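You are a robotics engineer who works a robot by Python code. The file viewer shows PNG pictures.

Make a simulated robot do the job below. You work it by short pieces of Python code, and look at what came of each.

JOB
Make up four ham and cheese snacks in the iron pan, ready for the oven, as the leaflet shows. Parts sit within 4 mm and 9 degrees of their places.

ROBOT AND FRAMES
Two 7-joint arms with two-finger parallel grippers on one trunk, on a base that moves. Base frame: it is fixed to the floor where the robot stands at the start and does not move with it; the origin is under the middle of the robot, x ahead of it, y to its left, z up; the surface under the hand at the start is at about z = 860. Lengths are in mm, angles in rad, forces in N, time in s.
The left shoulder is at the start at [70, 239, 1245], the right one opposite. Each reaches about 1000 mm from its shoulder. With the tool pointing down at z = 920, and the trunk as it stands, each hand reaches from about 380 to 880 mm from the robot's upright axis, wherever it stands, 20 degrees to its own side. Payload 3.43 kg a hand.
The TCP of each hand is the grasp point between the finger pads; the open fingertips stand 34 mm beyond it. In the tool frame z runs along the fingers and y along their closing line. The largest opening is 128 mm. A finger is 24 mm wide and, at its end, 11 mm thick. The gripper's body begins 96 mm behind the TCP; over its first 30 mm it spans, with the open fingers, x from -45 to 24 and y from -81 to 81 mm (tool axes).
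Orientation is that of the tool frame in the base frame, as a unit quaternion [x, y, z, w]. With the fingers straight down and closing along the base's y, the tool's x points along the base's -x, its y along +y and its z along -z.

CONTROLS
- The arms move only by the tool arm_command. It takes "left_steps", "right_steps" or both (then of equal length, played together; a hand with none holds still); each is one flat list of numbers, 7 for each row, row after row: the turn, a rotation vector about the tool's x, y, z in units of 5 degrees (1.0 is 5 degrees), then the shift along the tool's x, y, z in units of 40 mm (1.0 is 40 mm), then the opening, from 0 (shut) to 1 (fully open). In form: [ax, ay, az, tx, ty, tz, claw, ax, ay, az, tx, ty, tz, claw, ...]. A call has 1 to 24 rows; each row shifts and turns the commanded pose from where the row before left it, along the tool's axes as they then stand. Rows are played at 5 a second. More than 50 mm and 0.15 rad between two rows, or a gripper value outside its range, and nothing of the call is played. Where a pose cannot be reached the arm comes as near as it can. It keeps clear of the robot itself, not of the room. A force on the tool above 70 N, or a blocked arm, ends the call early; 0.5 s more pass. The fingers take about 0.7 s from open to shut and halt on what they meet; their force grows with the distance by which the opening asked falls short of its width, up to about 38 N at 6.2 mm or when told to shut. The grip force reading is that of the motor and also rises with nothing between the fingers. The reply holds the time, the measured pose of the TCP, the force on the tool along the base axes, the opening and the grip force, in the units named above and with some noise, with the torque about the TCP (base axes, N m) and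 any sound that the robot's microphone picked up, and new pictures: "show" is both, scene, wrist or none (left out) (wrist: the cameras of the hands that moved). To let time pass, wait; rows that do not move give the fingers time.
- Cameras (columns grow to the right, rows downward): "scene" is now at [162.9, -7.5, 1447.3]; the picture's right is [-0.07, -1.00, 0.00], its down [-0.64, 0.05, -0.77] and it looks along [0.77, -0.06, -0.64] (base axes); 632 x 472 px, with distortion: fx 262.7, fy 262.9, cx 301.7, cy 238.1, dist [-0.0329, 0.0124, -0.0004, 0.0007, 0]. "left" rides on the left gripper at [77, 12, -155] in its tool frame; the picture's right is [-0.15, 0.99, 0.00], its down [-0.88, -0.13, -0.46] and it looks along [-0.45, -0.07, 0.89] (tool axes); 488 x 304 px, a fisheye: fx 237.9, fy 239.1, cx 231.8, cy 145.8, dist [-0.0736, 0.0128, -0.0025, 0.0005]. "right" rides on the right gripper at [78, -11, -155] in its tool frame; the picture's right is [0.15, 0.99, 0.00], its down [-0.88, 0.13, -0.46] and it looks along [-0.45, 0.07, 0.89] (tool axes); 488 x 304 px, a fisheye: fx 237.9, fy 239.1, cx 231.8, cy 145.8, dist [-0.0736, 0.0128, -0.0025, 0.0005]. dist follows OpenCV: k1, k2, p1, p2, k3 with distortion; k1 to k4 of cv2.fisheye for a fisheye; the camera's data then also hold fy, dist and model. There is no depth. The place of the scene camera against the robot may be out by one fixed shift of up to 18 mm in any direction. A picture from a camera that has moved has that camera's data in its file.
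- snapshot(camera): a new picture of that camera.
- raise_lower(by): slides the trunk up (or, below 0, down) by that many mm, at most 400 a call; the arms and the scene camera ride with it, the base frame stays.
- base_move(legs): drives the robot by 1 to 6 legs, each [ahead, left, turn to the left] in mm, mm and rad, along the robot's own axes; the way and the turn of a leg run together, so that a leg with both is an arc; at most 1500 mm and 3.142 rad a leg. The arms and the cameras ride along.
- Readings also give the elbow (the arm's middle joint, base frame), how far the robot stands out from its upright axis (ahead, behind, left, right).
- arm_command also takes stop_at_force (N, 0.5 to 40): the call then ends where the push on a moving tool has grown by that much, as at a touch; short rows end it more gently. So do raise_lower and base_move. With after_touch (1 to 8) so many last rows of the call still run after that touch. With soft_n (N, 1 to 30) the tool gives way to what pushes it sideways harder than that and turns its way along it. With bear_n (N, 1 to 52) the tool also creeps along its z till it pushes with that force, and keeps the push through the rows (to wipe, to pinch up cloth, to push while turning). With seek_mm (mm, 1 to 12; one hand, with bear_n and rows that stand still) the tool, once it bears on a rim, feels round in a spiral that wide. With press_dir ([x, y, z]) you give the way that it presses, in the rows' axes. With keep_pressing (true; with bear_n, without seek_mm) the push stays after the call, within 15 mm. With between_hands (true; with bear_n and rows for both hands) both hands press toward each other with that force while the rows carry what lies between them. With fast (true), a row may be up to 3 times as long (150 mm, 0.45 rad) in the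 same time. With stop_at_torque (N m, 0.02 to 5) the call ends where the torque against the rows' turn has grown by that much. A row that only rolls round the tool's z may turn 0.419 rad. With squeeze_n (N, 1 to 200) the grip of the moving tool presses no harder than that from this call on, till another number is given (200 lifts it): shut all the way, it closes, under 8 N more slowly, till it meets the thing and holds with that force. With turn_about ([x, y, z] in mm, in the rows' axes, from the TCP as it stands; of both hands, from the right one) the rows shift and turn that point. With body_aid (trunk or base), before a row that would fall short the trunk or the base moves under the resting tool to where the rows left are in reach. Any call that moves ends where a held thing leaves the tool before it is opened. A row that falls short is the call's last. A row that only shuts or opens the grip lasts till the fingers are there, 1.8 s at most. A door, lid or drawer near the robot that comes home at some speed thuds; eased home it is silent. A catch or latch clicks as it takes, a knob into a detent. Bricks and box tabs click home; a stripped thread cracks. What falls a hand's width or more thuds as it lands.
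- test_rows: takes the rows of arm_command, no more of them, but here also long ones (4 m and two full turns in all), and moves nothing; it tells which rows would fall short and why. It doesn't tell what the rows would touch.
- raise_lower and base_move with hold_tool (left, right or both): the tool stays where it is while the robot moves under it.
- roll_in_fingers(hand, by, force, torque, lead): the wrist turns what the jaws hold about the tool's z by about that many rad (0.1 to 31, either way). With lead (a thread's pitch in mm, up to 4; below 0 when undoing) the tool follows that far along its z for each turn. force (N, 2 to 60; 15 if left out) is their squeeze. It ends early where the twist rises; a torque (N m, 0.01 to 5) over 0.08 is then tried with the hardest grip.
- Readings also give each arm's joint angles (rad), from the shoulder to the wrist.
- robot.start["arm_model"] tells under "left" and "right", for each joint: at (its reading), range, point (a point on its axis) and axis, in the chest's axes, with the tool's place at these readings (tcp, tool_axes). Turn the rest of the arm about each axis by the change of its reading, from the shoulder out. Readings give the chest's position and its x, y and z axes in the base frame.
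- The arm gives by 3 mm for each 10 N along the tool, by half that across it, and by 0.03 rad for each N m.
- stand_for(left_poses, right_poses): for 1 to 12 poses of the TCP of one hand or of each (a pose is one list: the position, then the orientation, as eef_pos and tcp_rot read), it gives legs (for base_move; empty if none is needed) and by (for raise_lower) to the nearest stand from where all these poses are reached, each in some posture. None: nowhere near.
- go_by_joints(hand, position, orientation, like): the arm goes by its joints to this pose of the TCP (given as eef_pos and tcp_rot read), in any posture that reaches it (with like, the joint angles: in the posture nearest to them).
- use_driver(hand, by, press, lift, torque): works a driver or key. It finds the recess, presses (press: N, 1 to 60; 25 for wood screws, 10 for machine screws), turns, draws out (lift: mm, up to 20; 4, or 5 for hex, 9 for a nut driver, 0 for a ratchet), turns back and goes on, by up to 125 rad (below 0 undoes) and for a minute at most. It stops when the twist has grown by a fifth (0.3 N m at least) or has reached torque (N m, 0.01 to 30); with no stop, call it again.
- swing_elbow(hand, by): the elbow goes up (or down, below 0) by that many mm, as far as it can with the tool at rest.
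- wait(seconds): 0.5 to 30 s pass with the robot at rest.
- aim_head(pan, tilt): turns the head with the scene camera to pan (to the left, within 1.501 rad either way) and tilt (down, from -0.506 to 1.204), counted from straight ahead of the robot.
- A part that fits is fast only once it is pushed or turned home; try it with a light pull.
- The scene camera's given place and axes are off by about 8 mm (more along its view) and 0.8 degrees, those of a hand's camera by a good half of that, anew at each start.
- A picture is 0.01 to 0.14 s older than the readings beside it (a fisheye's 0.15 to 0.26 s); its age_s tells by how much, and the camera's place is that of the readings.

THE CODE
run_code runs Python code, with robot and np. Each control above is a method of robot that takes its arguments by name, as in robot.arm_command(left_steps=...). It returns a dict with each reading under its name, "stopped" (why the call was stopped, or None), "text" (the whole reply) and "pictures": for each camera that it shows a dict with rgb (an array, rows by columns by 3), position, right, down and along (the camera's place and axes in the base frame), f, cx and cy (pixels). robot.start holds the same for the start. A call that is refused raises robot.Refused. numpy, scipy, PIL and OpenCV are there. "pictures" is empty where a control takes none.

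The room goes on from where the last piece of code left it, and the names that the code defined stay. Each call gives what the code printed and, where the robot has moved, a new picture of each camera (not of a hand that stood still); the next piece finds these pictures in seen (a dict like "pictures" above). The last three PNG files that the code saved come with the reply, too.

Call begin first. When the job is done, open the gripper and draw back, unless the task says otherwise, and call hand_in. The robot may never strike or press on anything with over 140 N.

Request:
begin()

```text
The code runs in /workdir/runs/start0.
time: 0.0
left_eef_pos: [474.6, 217.3, 1106.1]
left_tcp_rot: [0.001, 1.0, 0.0, -0.001]
left_contact_force: [0.0, 0.3, -0.3]
left_ft_torque: [0.01, 0.04, -0.02]
left_opening: 127.9
left_gripper_force: 0.1
left_joint angles: [1.503, 0.805, -1.171, 2.204, -1.4, 1.88, -1.726]
left_elbow: [388.9, 529.0, 1237.6]
right_eef_pos: [503.0, -139.1, 1142.5]
right_tcp_rot: [0.0, 1.0, 0.0, -0.001]
right_contact_force: [0.2, -0.1, 0.8]
right_ft_torque: [0.01, 0.0, 0.0]
right_opening: 128.0
right_gripper_force: 0.1
right_joint angles: [1.775, 0.627, -1.436, 2.047, -1.307, 1.717, -1.691]
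right_elbow: [427.3, -464.2, 1320.5]
trunk travel left (down, up): [-725.0, 215.0]
robot x, y, heading: [-4.3, -0.9, -0.001]
stands out: [549.0, 299.0, 608.0, 536.0]
chest position: [6.0, 1.0, 1245.1]
chest axes: [[1.0, 0.0, -0.004], [0.0, 1.0, -0.0003], [0.004, 0.0003, 1.0]]
head pan, tilt: [-0.075, 0.688]
at 0 s; pictures: scene, right, left
```

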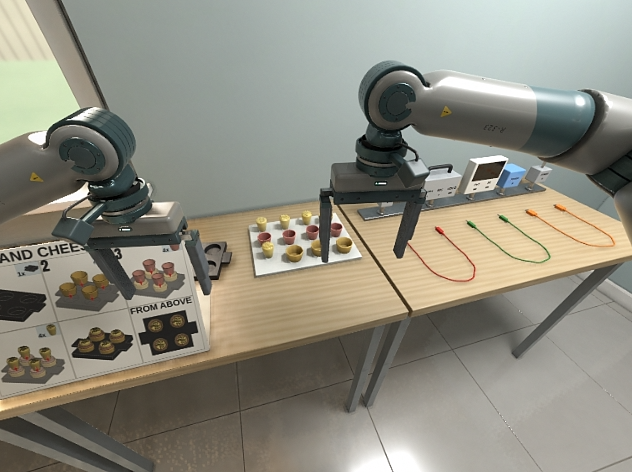

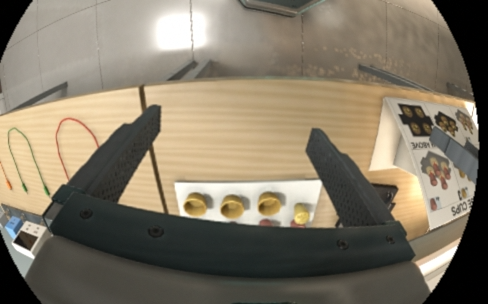

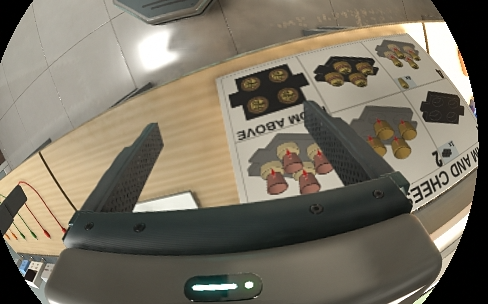

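```python
import numpy as np, cv2
from PIL import Image
print(robot.start.keys())
for k,v in robot.start['pictures'].items():
    print(k,{a:b for a,b in v.items() if a!='rgb'})
print(robot.start['arm_model'])
def save(img,name,scale=1,crop=None):
    if crop is not None:
        x0,y0,x1,y1=crop; img=img[y0:y1,x0:x1]
    if scale!=1: img=cv2.resize(img,None,fx=scale,fy=scale,interpolation=cv2.INTER_CUBIC)
    Image.fromarray(img).save(name)
P=robot.start['pictures']
save(P['scene']['rgb'],'a.png',4,(0,190,380,410))
save(np.ascontiguousarray(P['left']['rgb'][::-1,::-1]),'b.png',3)
```

```text
dict_keys(['stopped', 'text', 'time', 'left_eef_pos', 'left_tcp_rot', 'left_contact_force', 'left_ft_torque', 'left_opening', 'left_gripper_force', 'left_joint angles', 'left_elbow', 'right_eef_pos', 'right_tcp_rot', 'right_contact_force', 'right_ft_torque', 'right_opening', 'right_gripper_force', 'right_joint angles', 'right_elbow', 'trunk travel left (down, up)', 'robot x, y, heading', 'stands out', 'chest position', 'chest axes', 'head pan, tilt', 'pictures', 'arm_model'])
scene {'position': array([ 162.9,   -7.5, 1447.3]), 'right': array([-7.410e-02, -9.972e-01,  6.000e-04]), 'down': array([-0.6367,  0.0468, -0.7697]), 'along': array([ 0.7676, -0.0574, -0.6384]), 'f': 262.7, 'cx': 301.7, 'cy': 238.1, 'fy': 262.9, 'dist': array([-0.0329,  0.0124, -0.0004,  0.0007,  0.    ]), 'model': 'radial', 'age_s': 0.046}
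right {'position': array([ 425.2, -150.4, 1297.3]), 'right': array([-1.462e-01,  9.893e-01, -7.000e-04]), 'down': array([0.8811, 0.1306, 0.4544]), 'along': array([ 0.4496,  0.0658, -0.8908]), 'f': 237.9, 'cx': 231.8, 'cy': 145.8, 'fy': 239.1, 'dist': array([-0.0736,  0.0128, -0.0025,  0.0005]), 'model': 'fisheye', 'age_s': 0.165}
left {'position': array([ 396.9,  230.3, 1262.4]), 'right': array([ 1.471e-01,  9.892e-01, -3.000e-04]), 'down': array([ 0.8802, -0.1307,  0.4562]), 'along': array([ 0.4512, -0.0673, -0.8899]), 'f': 237.9, 'cx': 231.8, 'cy': 145.8, 'fy': 239.1, 'dist': array([-0.0736,  0.0128, -0.0025,  0.0005]), 'model': 'fisheye', 'age_s': 0.233}
{'left': {'at': [1.50308, 0.80512, -1.17042, 2.20365, -1.3994, 1.87989, -1.72596], 'range': [[-1.15192, 2.96706], [-0.40143, 2.56563], [-2.56563, 2.56563], [0.03491, 2.51327], [-2.86234, 2.86234], [-2.00713, 2.00713], [-3.00197, 3.00197]], 'point': [[65.0, 162.9, 0.7], [65.0, 239.0, 0.7], [153.9, 331.7, -4.9], [383.7, 527.1, -6.8], [430.8, 432.4, 31.6], [464.0, 217.0, 101.5], [464.5, 217.0, 46.5]], 'axis': [[0.0, -1.0, -0.0003], [0.0636, -0.0003, 0.998], [-0.6916, -0.721, 0.0439], [0.2218, -0.2698, -0.937], [-0.1452, 0.9411, -0.3053], [0.9879, 0.1548, 0.0073], [-0.0074, 0.0, 1.0]], 'slides': [False, False, False, False, False, False, False], 'tcp': [465.8, 216.9, -134.5], 'tool_axes': [[-1.0, -0.0003, -0.0074], [-0.0003, 1.0, 0.0], [0.0074, 0.0, -1.0]]}, 'right': {'at': [1.7743, 0.62745, -1.43553, 2.04762, -1.3076, 1.71758, -1.69035], 'range': [[-1.15192, 2.96706], [-0.40143, 2.56563], [-2.56563, 2.56563], [0.03491, 2.51327], [-2.86234, 2.86234], [-2.00713, 2.00713], [-3.00197, 3.00197]], 'point': [[65.0, -163.7, 0.6], [65.0, -239.8, 0.6], [166.8, -315.3, 22.0], [422.0, -465.2, 80.2], [465.7, -364.4, 104.7], [492.6, -139.6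, 138.4], [493.0, -139.6, 83.4]], 'axis': [[0.0, -1.0, -0.0003], [0.2061, 0.0003, -0.9785], [0.7922, -0.5871, 0.1667], [-0.2817, -0.1095, 0.9532], [0.1173, 0.9821, 0.1474], [-0.9928, 0.1196, -0.0068], [0.0069, 0.0004, -1.0]], 'slides': [False, False, False, False, False, False, False], 'tcp': [494.2, -139.5, -97.6], 'tool_axes': [[-1.0, 0.0003, -0.0069], [0.0003, 1.0, 0.0004], [0.0069, 0.0004, -1.0]]}}
at 0 s; pictures: a.png, b.png
```

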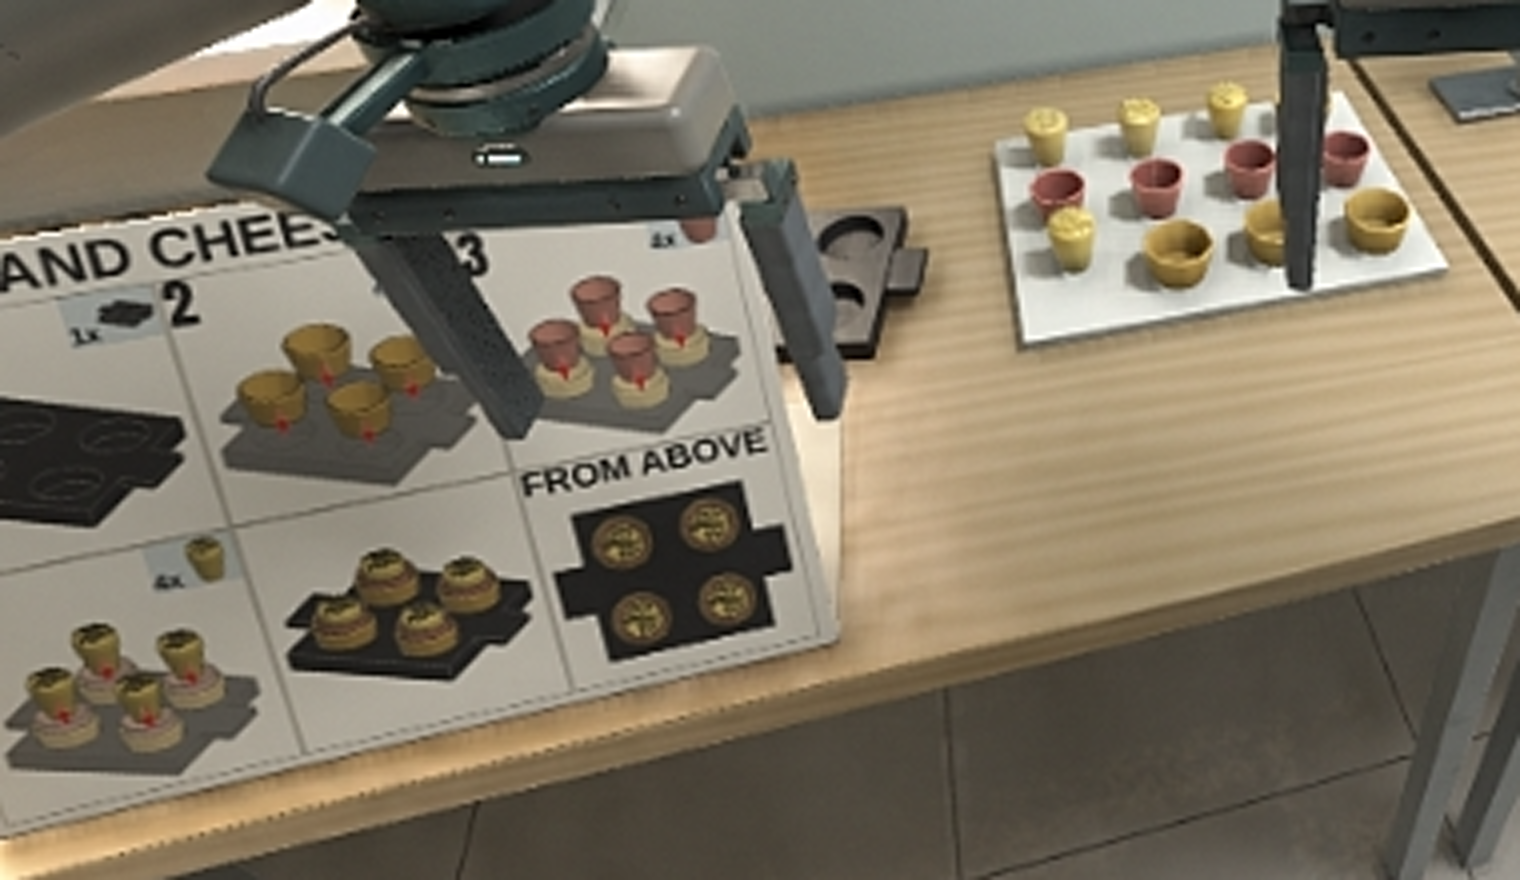

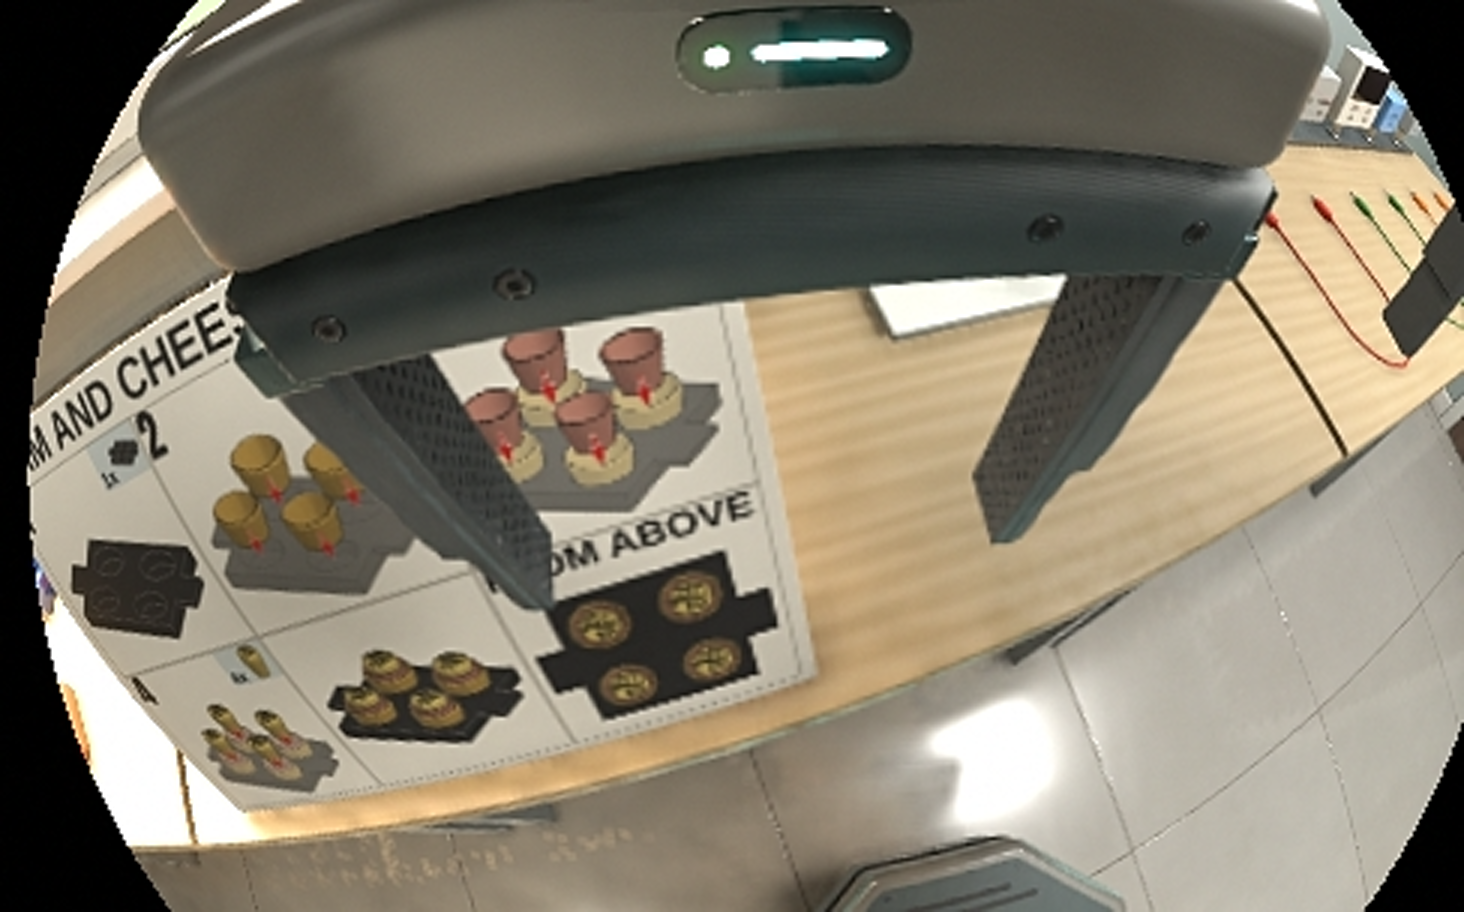

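```python
from scipy.spatial.transform import Rotation as Rot
S={'r':robot.start}
def upd(r):
    S['r']=r
    return r
def pose(h):
    r=S['r']; return np.array(r[h+'_eef_pos'],float), Rot.from_quat(r[h+'_tcp_rot'])
def project(c,Pw):
    Pw=np.atleast_2d(np.array(Pw,float))
    d=Pw-c['position']
    X=np.stack([d@c['right'],d@c['down'],d@c['along']],1)
    K=np.array([[c['f'],0,c['cx']],[0,c.get('fy',c['f']),c['cy']],[0,0,1]])
    if c['model']=='fisheye':
        r=np.hypot(X[:,0],X[:,1]); th=np.arctan2(r,X[:,2]); k=c['dist']
        td=th*(1+k[0]*th**2+k[1]*th**4+k[2]*th**6+k[3]*th**8)
        s=td/np.maximum(r,1e-9)
        return np.stack([K[0,0]*X[:,0]*s+K[0,2],K[1,1]*X[:,1]*s+K[1,2]],1)
    uv,_=cv2.projectPoints(X.reshape(-1,1,3),np.zeros(3),np.zeros(3),K,np.array(c['dist'],float))
    return uv.reshape(-1,2)
def rays(c,uv):
    uv=np.atleast_2d(np.array(uv,float))
    K=np.array([[c['f'],0,c['cx']],[0,c.get('fy',c['f']),c['cy']],[0,0,1]])
    if c['model']=='fisheye':
        x=(uv[:,0]-K[0,2])/K[0,0]; y=(uv[:,1]-K[1,2])/K[1,1]
        td=np.hypot(x,y); th=td.copy(); k=c['dist']
        for _ in range(20):
            f=th*(1+k[0]*th**2+k[1]*th**4+k[2]*th**6+k[3]*th**8)-td
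            df=1+3*k[0]*th**2+5*k[1]*th**4+7*k[2]*th**6+9*k[3]*th**8
            th=th-f/df
        s=np.sin(th)/np.maximum(td,1e-9)
        X=np.stack([x*s,y*s,np.cos(th)],1)
    else:
        n=cv2.undistortPoints(uv.reshape(-1,1,2),K,np.array(c['dist'],float)).reshape(-1,2)
        X=np.concatenate([n,np.ones((len(n),1))],1); X/=np.linalg.norm(X,axis=1)[:,None]
    return X@np.stack([c['right'],c['down'],c['along']])
def onz(c,uv,z):
    d=rays(c,uv); t=(z-c['position'][2])/d[:,2]
    return c['position']+d*t[:,None]
def triang(obs):
    A=np.zeros((3,3));b=np.zeros(3)
    for c,uv in obs:
        d=rays(c,uv)[0]; d=d/np.linalg.norm(d); M=np.eye(3)-np.outer(d,d); A+=M; b+=M@c['position']
    p=np.linalg.solve(A,b)
    return p,[np.round(project(c,p)[0]-np.array(uv),1) for c,uv in obs]
np.set_printoptions(precision=2,suppress=True,linewidth=160)
c=P['scene']
print('tray',onz(c,[(255,276),(361,257),(335,213),(249,226)],865))
print('pan',onz(c,[(219,279),(226,242),(231,253)],870))
print('leaflet bottom',onz(c,[(209,350),(0,399),(210,285)],860))
print('table edge',onz(c,[(0,415),(410,312),(180,222),(335,203)],860))
print(triang([(P['scene'],(209,350)),(P['left'],(487-815/3,303-678/3))]))
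r=upd(robot.arm_command(left_steps=[0,0,0,0,0,-1,1]*3,show='none'))
r=upd(robot.aim_head(pan=0.55,tilt=0.8))
print(r['text'])
```

```text
tray [[ 697.9    91.17  865.  ]
 [ 754.68 -242.07  865.  ]
 [1007.29 -201.66  865.  ]
 [ 946.8   128.5   865.  ]]
pan [[688.93 194.34 870.  ]
 [855.18 198.18 870.  ]
 [798.63 173.95 870.  ]]
leaflet bottom [[478.01 185.33 860.  ]
 [401.77 591.58 860.  ]
 [676.59 220.17 860.  ]]
table edge [[ 372.32  568.21  860.  ]
 [ 544.66 -321.7   860.  ]
 [ 998.67  395.02  860.  ]
 [1087.76 -216.04  860.  ]]
(array([470.84, 187.67, 863.64]), [array([-2. ,  2.2]), array([-1.9,  3.1])])
time: 3.3
left_eef_pos: [472.6, 217.8, 1227.4]
left_tcp_rot: [0.001, 1.0, -0.001, -0.002]
left_contact_force: [-0.4, 0.0, 0.6]
left_ft_torque: [-0.02, -0.04, -0.01]
left_opening: 127.9
left_gripper_force: 0.1
left_joint angles: [1.957, 0.803, -1.412, 2.066, -1.119, 1.812, -1.799]
left_elbow: [367.5, 523.6, 1370.4]
right_eef_pos: [502.9, -139.0, 1142.7]
right_tcp_rot: [0.0, 1.0, 0.0, -0.001]
right_contact_force: [-0.8, 0.8, -0.3]
right_ft_torque: [-0.01, 0.02, -0.03]
right_opening: 128.0
right_gripper_force: 0.0
right_joint angles: [1.775, 0.627, -1.435, 2.047, -1.306, 1.719, -1.691]
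right_elbow: [427.3, -464.2, 1320.5]
trunk travel left (down, up): [-725.0, 215.0]
robot x, y, heading: [-4.3, -0.9, -0.001]
stands out: [549.0, 299.0, 599.0, 536.0]
chest position: [5.9, 1.0, 1245.0]
chest axes: [[1.0, 0.0, -0.004], [0.0, 1.0, -0.0003], [0.004, 0.0003, 1.0]]
head pan, tilt: [0.55, 0.799]
at 3 s; pictures: scene, left
```

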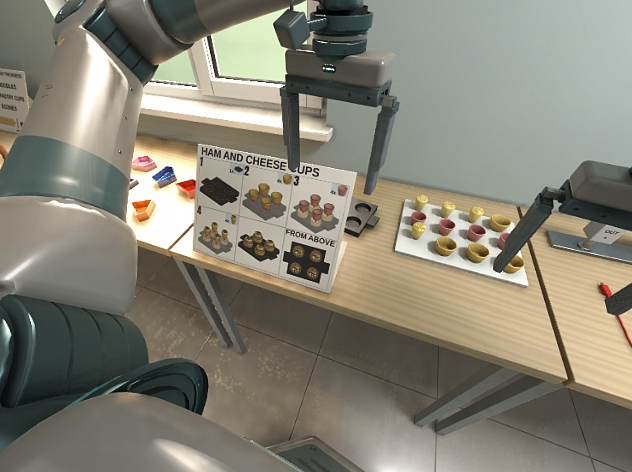

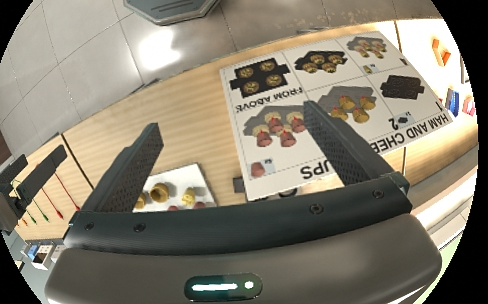

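```python
P1=dict(seen)
save(P1['scene']['rgb'],'a.png',7,(180,135,390,300))
save(np.ascontiguousarray(P1['left']['rgb'][::-1,::-1]),'b.png',5,(0,90,300,290))
save(P1['scene']['rgb'],'c.png',8,(380,180,550,300))
```

```text
at 3 s; pictures: a.png, b.png, c.png
```

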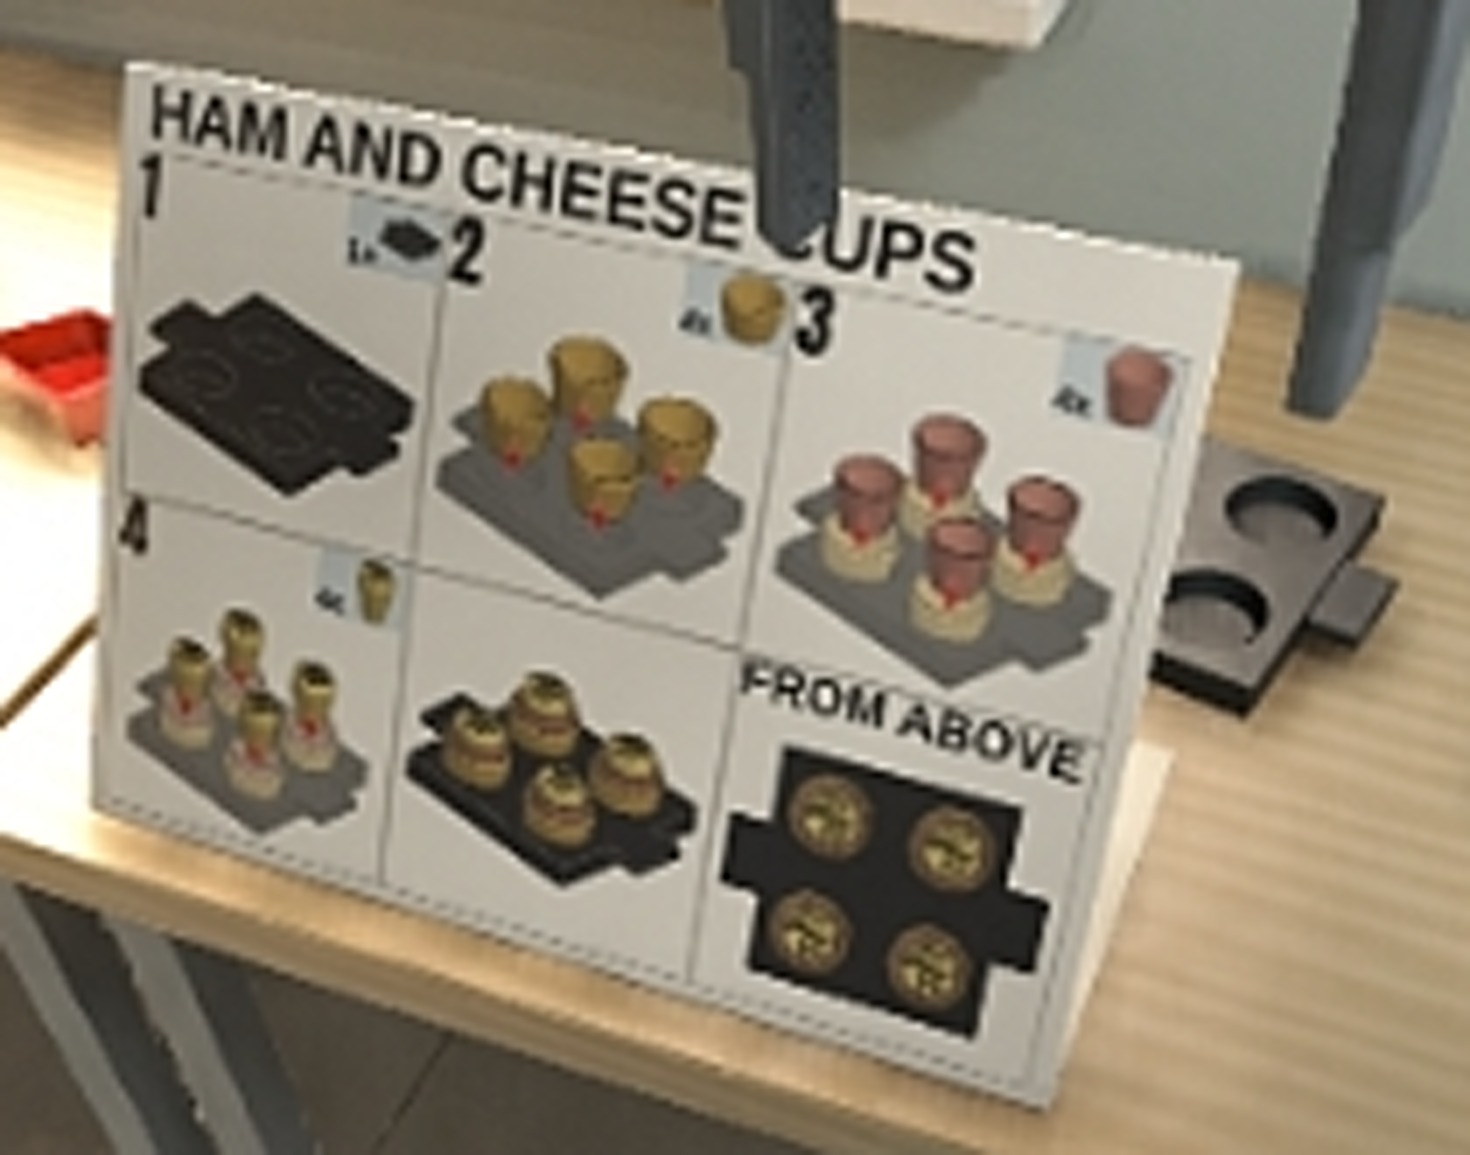

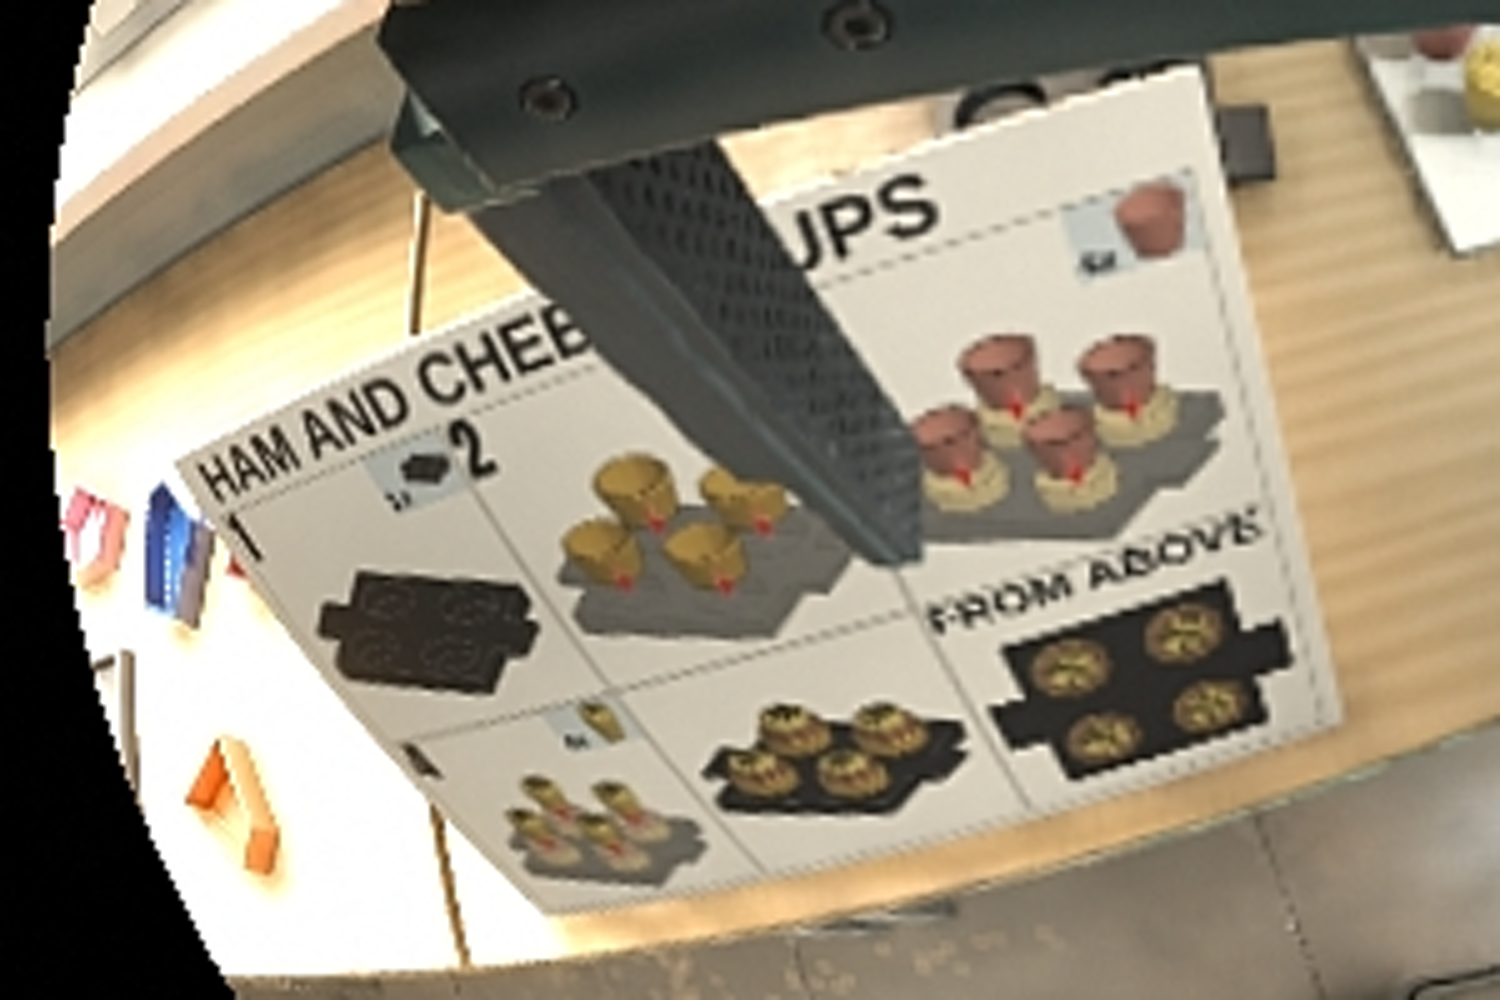

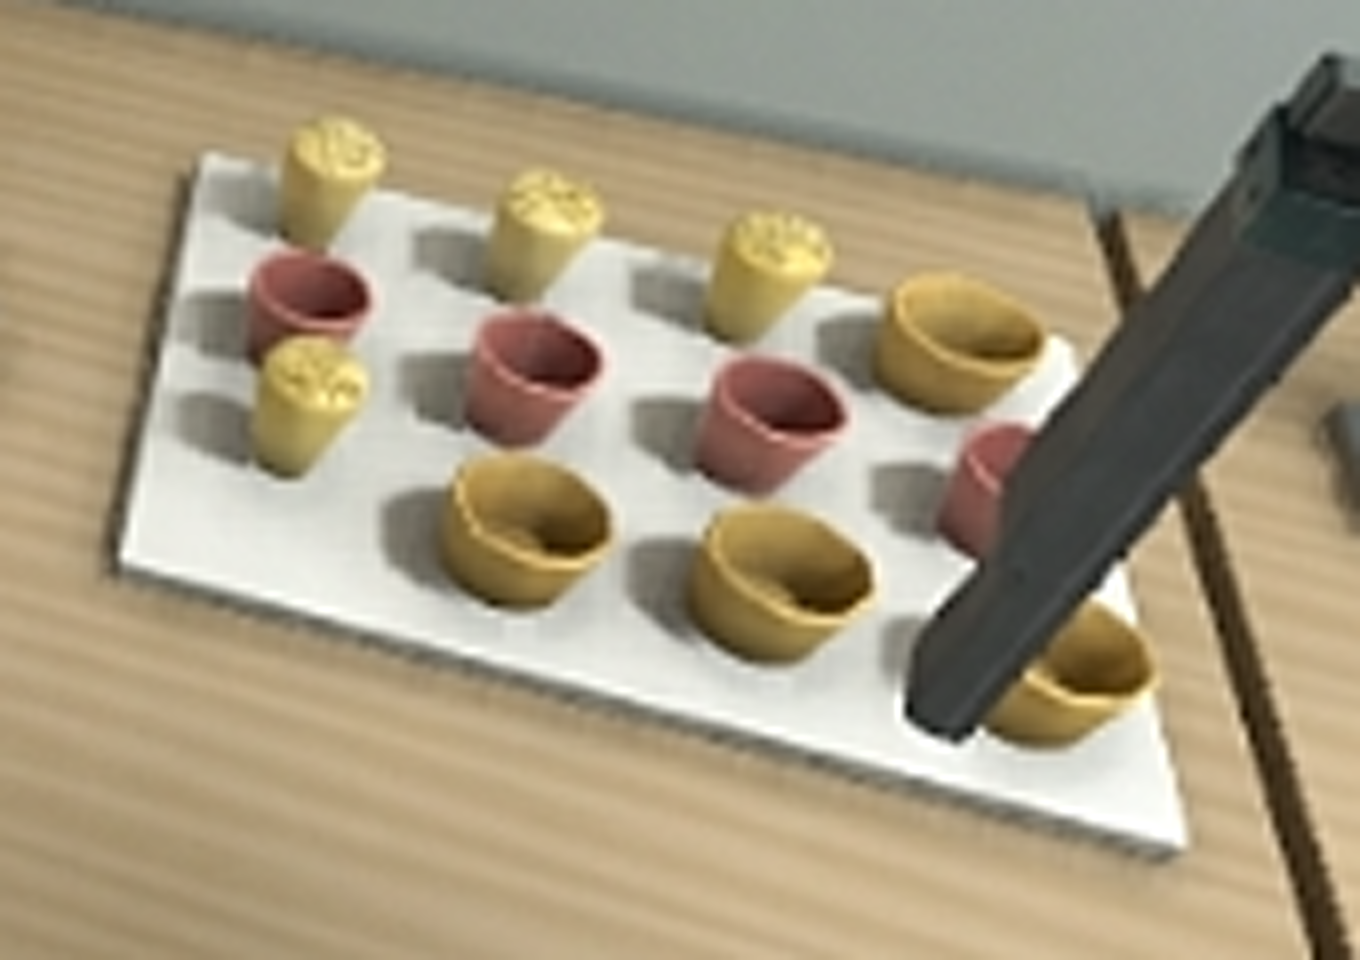

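```python
def sa(x,y): return (180+(x+.5)/7-.5,135+(y+.5)/7-.5)
def lb(x,y): return (487-((x+.5)/5-.5),303-(90+(y+.5)/5-.5))
print('TR',triang([(P1['scene'],sa(1241,260)),(P1['left'],lb(1200,62))]))
print('TL',triang([(P1['scene'],sa(128,62)),(P1['left'],lb(175,460))]))
print('BR',triang([(P1['scene'],sa(1047,1110)),(P1['left'],lb(1342,725))]))
print('BL',triang([(P1['scene'],sa(90,808)),(P1['left'],lb(548,912))]))
print('back foot',onz(P1['scene'],[sa(1177,752)],860))
print('pan',onz(P1['scene'],[sa(1385,497),sa(1250,690),sa(1397,582),sa(1357,635),sa(1280,510),sa(1210,605)],878))
def sc(x,y): return (380+(x+.5)/8-.5,180+(y+.5)/8-.5)
print('cheese',onz(P1['scene'],[sc(337,150),sc(553,205),sc(778,245),sc(314,372)],910))
print('ham',onz(P1['scene'],[sc(310,290),sc(540,350),sc(780,398)],903))
print('pastry',onz(P1['scene'],[sc(965,322),sc(530,510),sc(788,560),sc(1070,655)],898))
print('tray',onz(P1['scene'],[sc(205,152),sc(118,560),sc(1186,845),sc(1060,338)],866))
print('wall',onz(P1['scene'],[sc(150,5),sc(1090,200)],860))
```

```text
TR (array([ 619.97,  214.73, 1125.97]), [array([-2.9,  1.4]), array([-2.8,  3.7])])
TL (array([ 524.03,  587.21, 1142.87]), [array([-1.3, -1.3]), array([-1.7, -0.1])])
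BR (array([467.76, 185.04, 880.44]), [array([-3.3,  0.3]), array([-2.8,  2.6])])
BL (array([394.74, 579.59, 881.47]), [array([-2. , -0.9]), array([-1.9,  0.6])])
back foot [[672.06 217.41 860.  ]]
pan [[860.63 197.03 878.  ]
 [705.16 200.74 878.  ]
 [804.97 170.9  878.  ]
 [761.91 173.83 878.  ]
 [825.12 236.3  878.  ]
 [746.04 237.46 878.  ]]
cheese [[931.52  77.83 910.  ]
 [940.89  -5.12 910.  ]
 [961.63 -85.83 910.  ]
 [792.64  52.11 910.  ]]
ham [[847.06  65.21 903.  ]
 [858.14 -17.82 903.  ]
 [877.54 -99.04 903.  ]]
pastry [[ 968.39 -157.2   898.  ]
 [ 776.13  -31.33  898.  ]
 [ 798.24 -112.77  898.  ]
 [ 801.51 -198.96  898.  ]]
tray [[ 965.24  129.75  866.  ]
 [ 709.5    87.64  866.  ]
 [ 770.16 -249.98  866.  ]
 [1027.21 -203.86  866.  ]]
wall [[1075.48  186.72  860.  ]
 [1146.51 -214.34  860.  ]]
at 3 s; pictures: none, as the robot has not moved
```

```python
R0=Rot.from_quat([0,1,0,0])
def Rz(deg): return Rot.from_euler('z',deg,degrees=True)
def down(yaw): return Rz(yaw)*R0
OPEN={'left':1.0,'right':1.0}
def mkrows(p0,r0,p1,r1,op,step=40,astep=0.13,nmin=1,ease=False):
    p0=np.array(p0,float);p1=np.array(p1,float)
    rv=(r0.inv()*r1).as_rotvec()
    n=int(max(nmin,np.ceil(np.linalg.norm(p1-p0)/step),np.ceil(np.linalg.norm(rv)/astep)))
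    s=np.linspace(0,1,n+1)
    if ease and n>=2:
        w=np.array([0.35,0.7]+[1.0]*max(n-2,0)+[0.7,0.35]); s=np.r_[0,np.cumsum(w)/w.sum()]
    rows=[]
    for i in range(len(s)-1):
        ds=s[i+1]-s[i]
        rc=r0*Rot.from_rotvec(rv*s[i])
        t=rc.inv().apply((p1-p0)*ds)
        rows.append(list(rv*ds/np.radians(5))+list(t/40)+[op])
    return rows
def flat(rows): return [float(x) for r in rows for x in r]
def brief(h):
    r=S['r']; p,q=pose(h)
    z=q.apply([0,0,1]); x=q.apply([-1,0,0])
    print(h,'p',p,'yaw %.1f'%np.degrees(np.arctan2(x[1],x[0])),'z',np.round(z,3).tolist(),'F',r[h+'_contact_force'],'open',r[h+'_opening'],'gf',r[h+'_gripper_force'],'elb',r[h+'_elbow'],'stop',r['stopped'],'t',r['time'])
def move(h,p,q=None,op=None,step=40,astep=0.13,show='none',ease=True,test=False,**kw):
    p0,r0=pose(h)
    if q is None: q=r0
    if op is None: op=OPEN[h]
    rows=mkrows(p0,r0,p,q,op,step,astep,ease=ease)
    if test:
        t=robot.test_rows(**{h+'_steps':flat(rows[:24])}); print(t['text']); return t
    OPEN[h]=op
    for i in range(0,len(rows),24):
        r=upd(robot.arm_command(**{h+'_steps':flat(rows[i:i+24])},show=show if i+24>=len(rows) else 'none',**kw))
        if r['stopped']: print('STOPPED',r['stopped']); break
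    return r
move('left',(380,400,1270),down(30),test=True)
move('right',(480,-260,1230),down(0),test=True)
```

```text
every row is in reach
every row is in reach
at 3 s; pictures: scene
```

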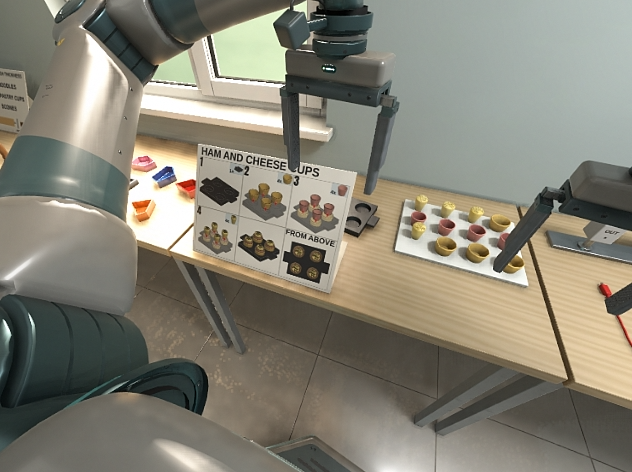

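```python
r=upd(robot.raise_lower(by=80))
move('left',(380,400,1330),down(30)); brief('left')
move('right',(480,-260,1250),down(0)); brief('right')
r=upd(robot.aim_head(pan=0.15,tilt=1.1)); print(r['text'])
```

```text
left p [ 379.6  400.1 1330.1] yaw 29.9 z [-0.001, -0.004, -1.0] F [-0.6, 0.6, -0.3] open 127.9 gf 0.1 elb [200.6, 639.6, 1406.0] stop None t 7.6
right p [ 477.6 -262.3 1249.1] yaw 0.0 z [-0.002, 0.0, -1.0] F [-0.6, -0.4, 0.4] open 128.0 gf 0.0 elb [342.5, -564.3, 1397.5] stop None t 9.9
time: 11.1
left_eef_pos: [379.7, 398.2, 1329.6]
left_tcp_rot: [-0.258, 0.966, -0.002, -0.001]
left_contact_force: [-0.3, -0.3, -0.2]
left_ft_torque: [0.03, 0.04, 0.02]
left_opening: 127.9
left_gripper_force: 0.0
left_joint angles: [2.093, 1.276, -1.388, 2.173, -1.018, 2.018, -1.58]
left_elbow: [201.5, 640.2, 1407.7]
right_eef_pos: [477.7, -262.4, 1249.1]
right_tcp_rot: [0.0, 1.0, 0.0, -0.001]
right_contact_force: [0.2, 0.7, -0.6]
right_ft_torque: [-0.01, 0.01, -0.02]
right_opening: 128.0
right_gripper_force: 0.0
right_joint angles: [1.803, 0.923, -1.374, 2.129, -1.243, 1.813, -1.881]
right_elbow: [342.5, -564.3, 1397.5]
trunk travel left (down, up): [-805.0, 135.0]
robot x, y, heading: [-4.3, -0.9, -0.001]
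stands out: [527.0, 299.0, 717.0, 636.0]
chest position: [3.5, 0.7, 1323.9]
chest axes: [[1.0, 0.0, -0.0031], [0.0, 1.0, -0.0005], [0.0031, 0.0005, 1.0]]
head pan, tilt: [0.154, 1.098]
at 11 s; pictures: scene, right, left
```

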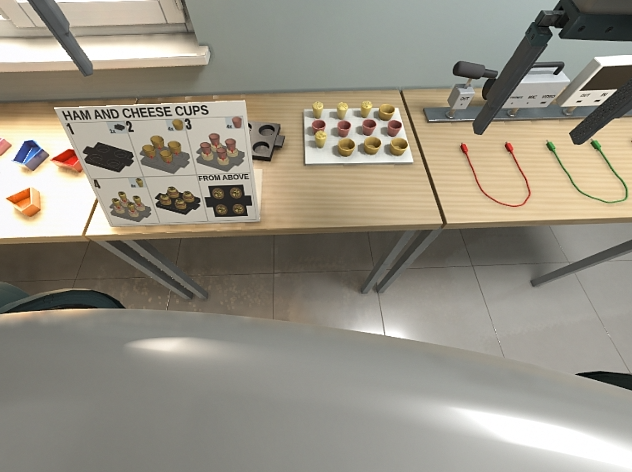

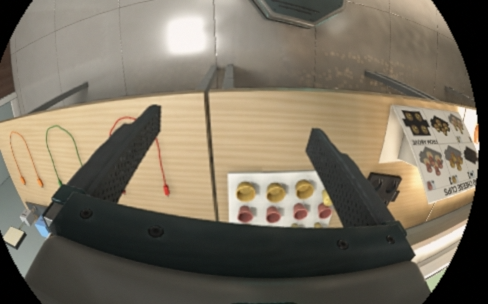

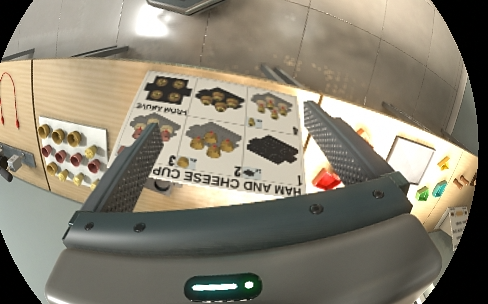

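```python
q=Rot.from_euler('y',40,degrees=True)*down(0)
t=move('right',(420,-260,1270),q,test=True)
if 'every row' in t['text']:
    move('right',(420,-260,1270),q); brief('right')
```

```text
every row is in reach
right p [ 420.4 -260.6 1271.3] yaw 0.2 z [-0.64, 0.003, -0.769] F [-0.6, -0.2, 0.1] open 128.0 gf 0.1 elb [361.9, -532.7, 1437.0] stop None t 13.2
at 13 s; pictures: scene, right
```

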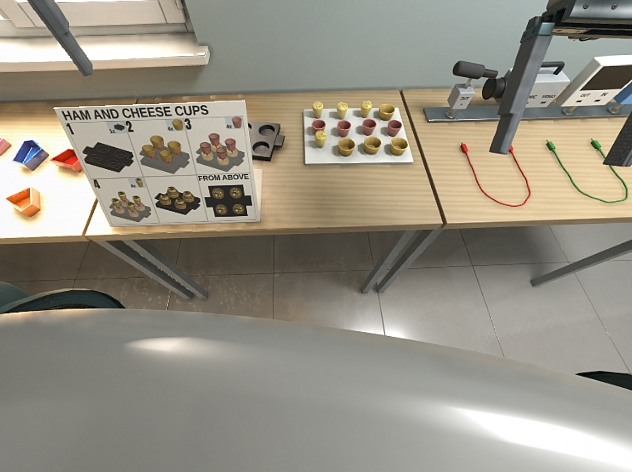

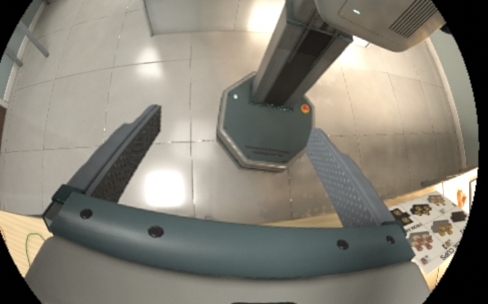

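```python
move('right',(480,-260,1250),down(0))
r=upd(robot.base_move(legs=[[170,70,0],[0,0,0.18]])); print(r['text'])
r=upd(robot.aim_head(pan=0.0,tilt=0.85))
```

```text
time: 18.2
left_eef_pos: [473.5, 530.0, 1331.3]
left_tcp_rot: [-0.347, 0.938, -0.001, 0.001]
left_contact_force: [0.1, 0.0, -0.2]
left_ft_torque: [-0.01, -0.01, 0.02]
left_opening: 127.9
left_gripper_force: 0.0
left_joint angles: [2.108, 1.276, -1.403, 2.175, -1.018, 2.012, -1.571]
left_elbow: [254.4, 734.8, 1409.0]
right_eef_pos: [686.4, -101.2, 1248.7]
right_tcp_rot: [-0.088, 0.996, -0.003, -0.001]
right_contact_force: [-0.4, 0.4, 1.0]
right_ft_torque: [-0.01, -0.01, -0.02]
right_opening: 128.0
right_gripper_force: 0.1
right_joint angles: [2.039, 0.916, -1.682, 2.122, -1.196, 1.649, -1.936]
right_elbow: [588.8, -420.0, 1449.9]
trunk travel left (down, up): [-804.0, 136.0]
robot x, y, heading: [169.2, 66.6, 0.171]
stands out: [530.0, 299.0, 716.0, 632.0]
chest position: [174.0, 71.3, 1324.3]
chest axes: [[0.9844, 0.1758, -0.0029], [-0.1758, 0.9844, -0.0002], [0.0028, 0.0007, 1.0]]
head pan, tilt: [0.152, 1.098]
at 19 s; pictures: scene, right, left
```

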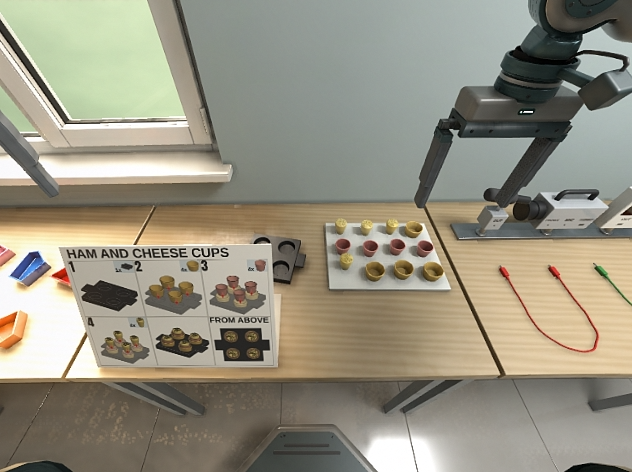

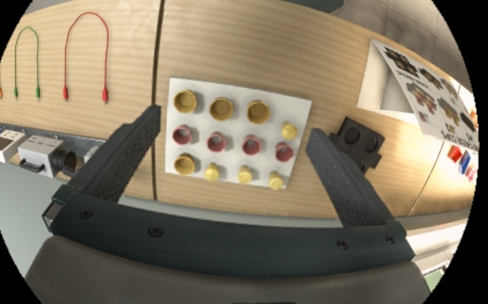

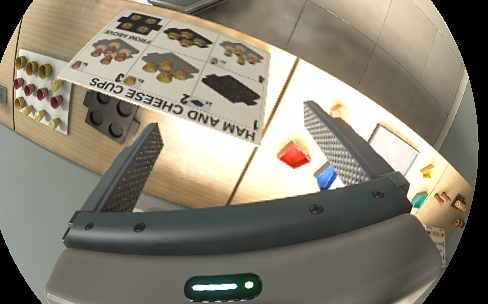

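```python
VIEWS=[]
def snap(h='right',tag='',wait=0.5):
    if wait: upd(robot.wait(seconds=wait))
    r=robot.snapshot(camera=h)
    c=dict(r['pictures'][h])
    if h+'_eef_pos' in r: upd(r)
    if h!='scene':
        p,q=pose(h); c['tp']=p; c['tq']=q
    c['tag']=tag; VIEWS.append(c); return c
def show(c,name,scale=3,crop=None,flip=True):
    img=c['rgb']
    if crop is not None:
        x0,y0,x1,y1=crop; img=img[y0:y1,x0:x1]
    save(np.ascontiguousarray(img),name,scale)
t=move('right',(880,-50,1010),down(10),test=True)
move('right',(880,-50,1010),down(10)); brief('right'); print(S['r']['right_joint angles'])
c=snap(tag='tray'); show(c,'a.png')
print(c['tq'].inv().apply(c['position']-c['tp']), c['tq'].inv().apply(np.stack([c['right'],c['down'],c['along']])))
move('right',(885,-20,1010),down(55)); brief('right'); print(S['r']['right_joint angles'])
c=snap(tag='tray'); show(c,'b.png')
print(c['tq'].inv().apply(c['position']-c['tp']), c['tq'].inv().apply(np.stack([c['right'],c['down'],c['along']])))
```

```text
every row is in reach
right p [ 881.3  -48.9 1009.4] yaw 10.0 z [0.002, 0.0, -1.0] F [0.5, 0.3, 0.4] open 128.0 gf 0.0 elb [680.2, -316.5, 1327.1] stop None t 21.9
[1.593, 0.637, -1.817, 1.497, -1.538, 1.337, -2.286]
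[  79.27  -11.48 -155.61] [[ 0.15  0.99 -0.  ]
 [-0.88  0.13 -0.45]
 [-0.45  0.07  0.89]]
right p [ 884.5  -23.6 1011.1] yaw 51.8 z [-0.004, -0.002, -1.0] F [0.5, 0.4, 0.8] open 128.0 gf 0.1 elb [684.9, -291.7, 1319.2] stop None t 24.7
[1.581, 0.579, -1.794, 1.452, -1.536, 1.358, -3.0]
[  78.69   -9.43 -155.23] [[ 0.14  0.99 -0.  ]
 [-0.88  0.13 -0.45]
 [-0.45  0.07  0.89]]
at 25 s; pictures: scene, right, a.png, b.png
```

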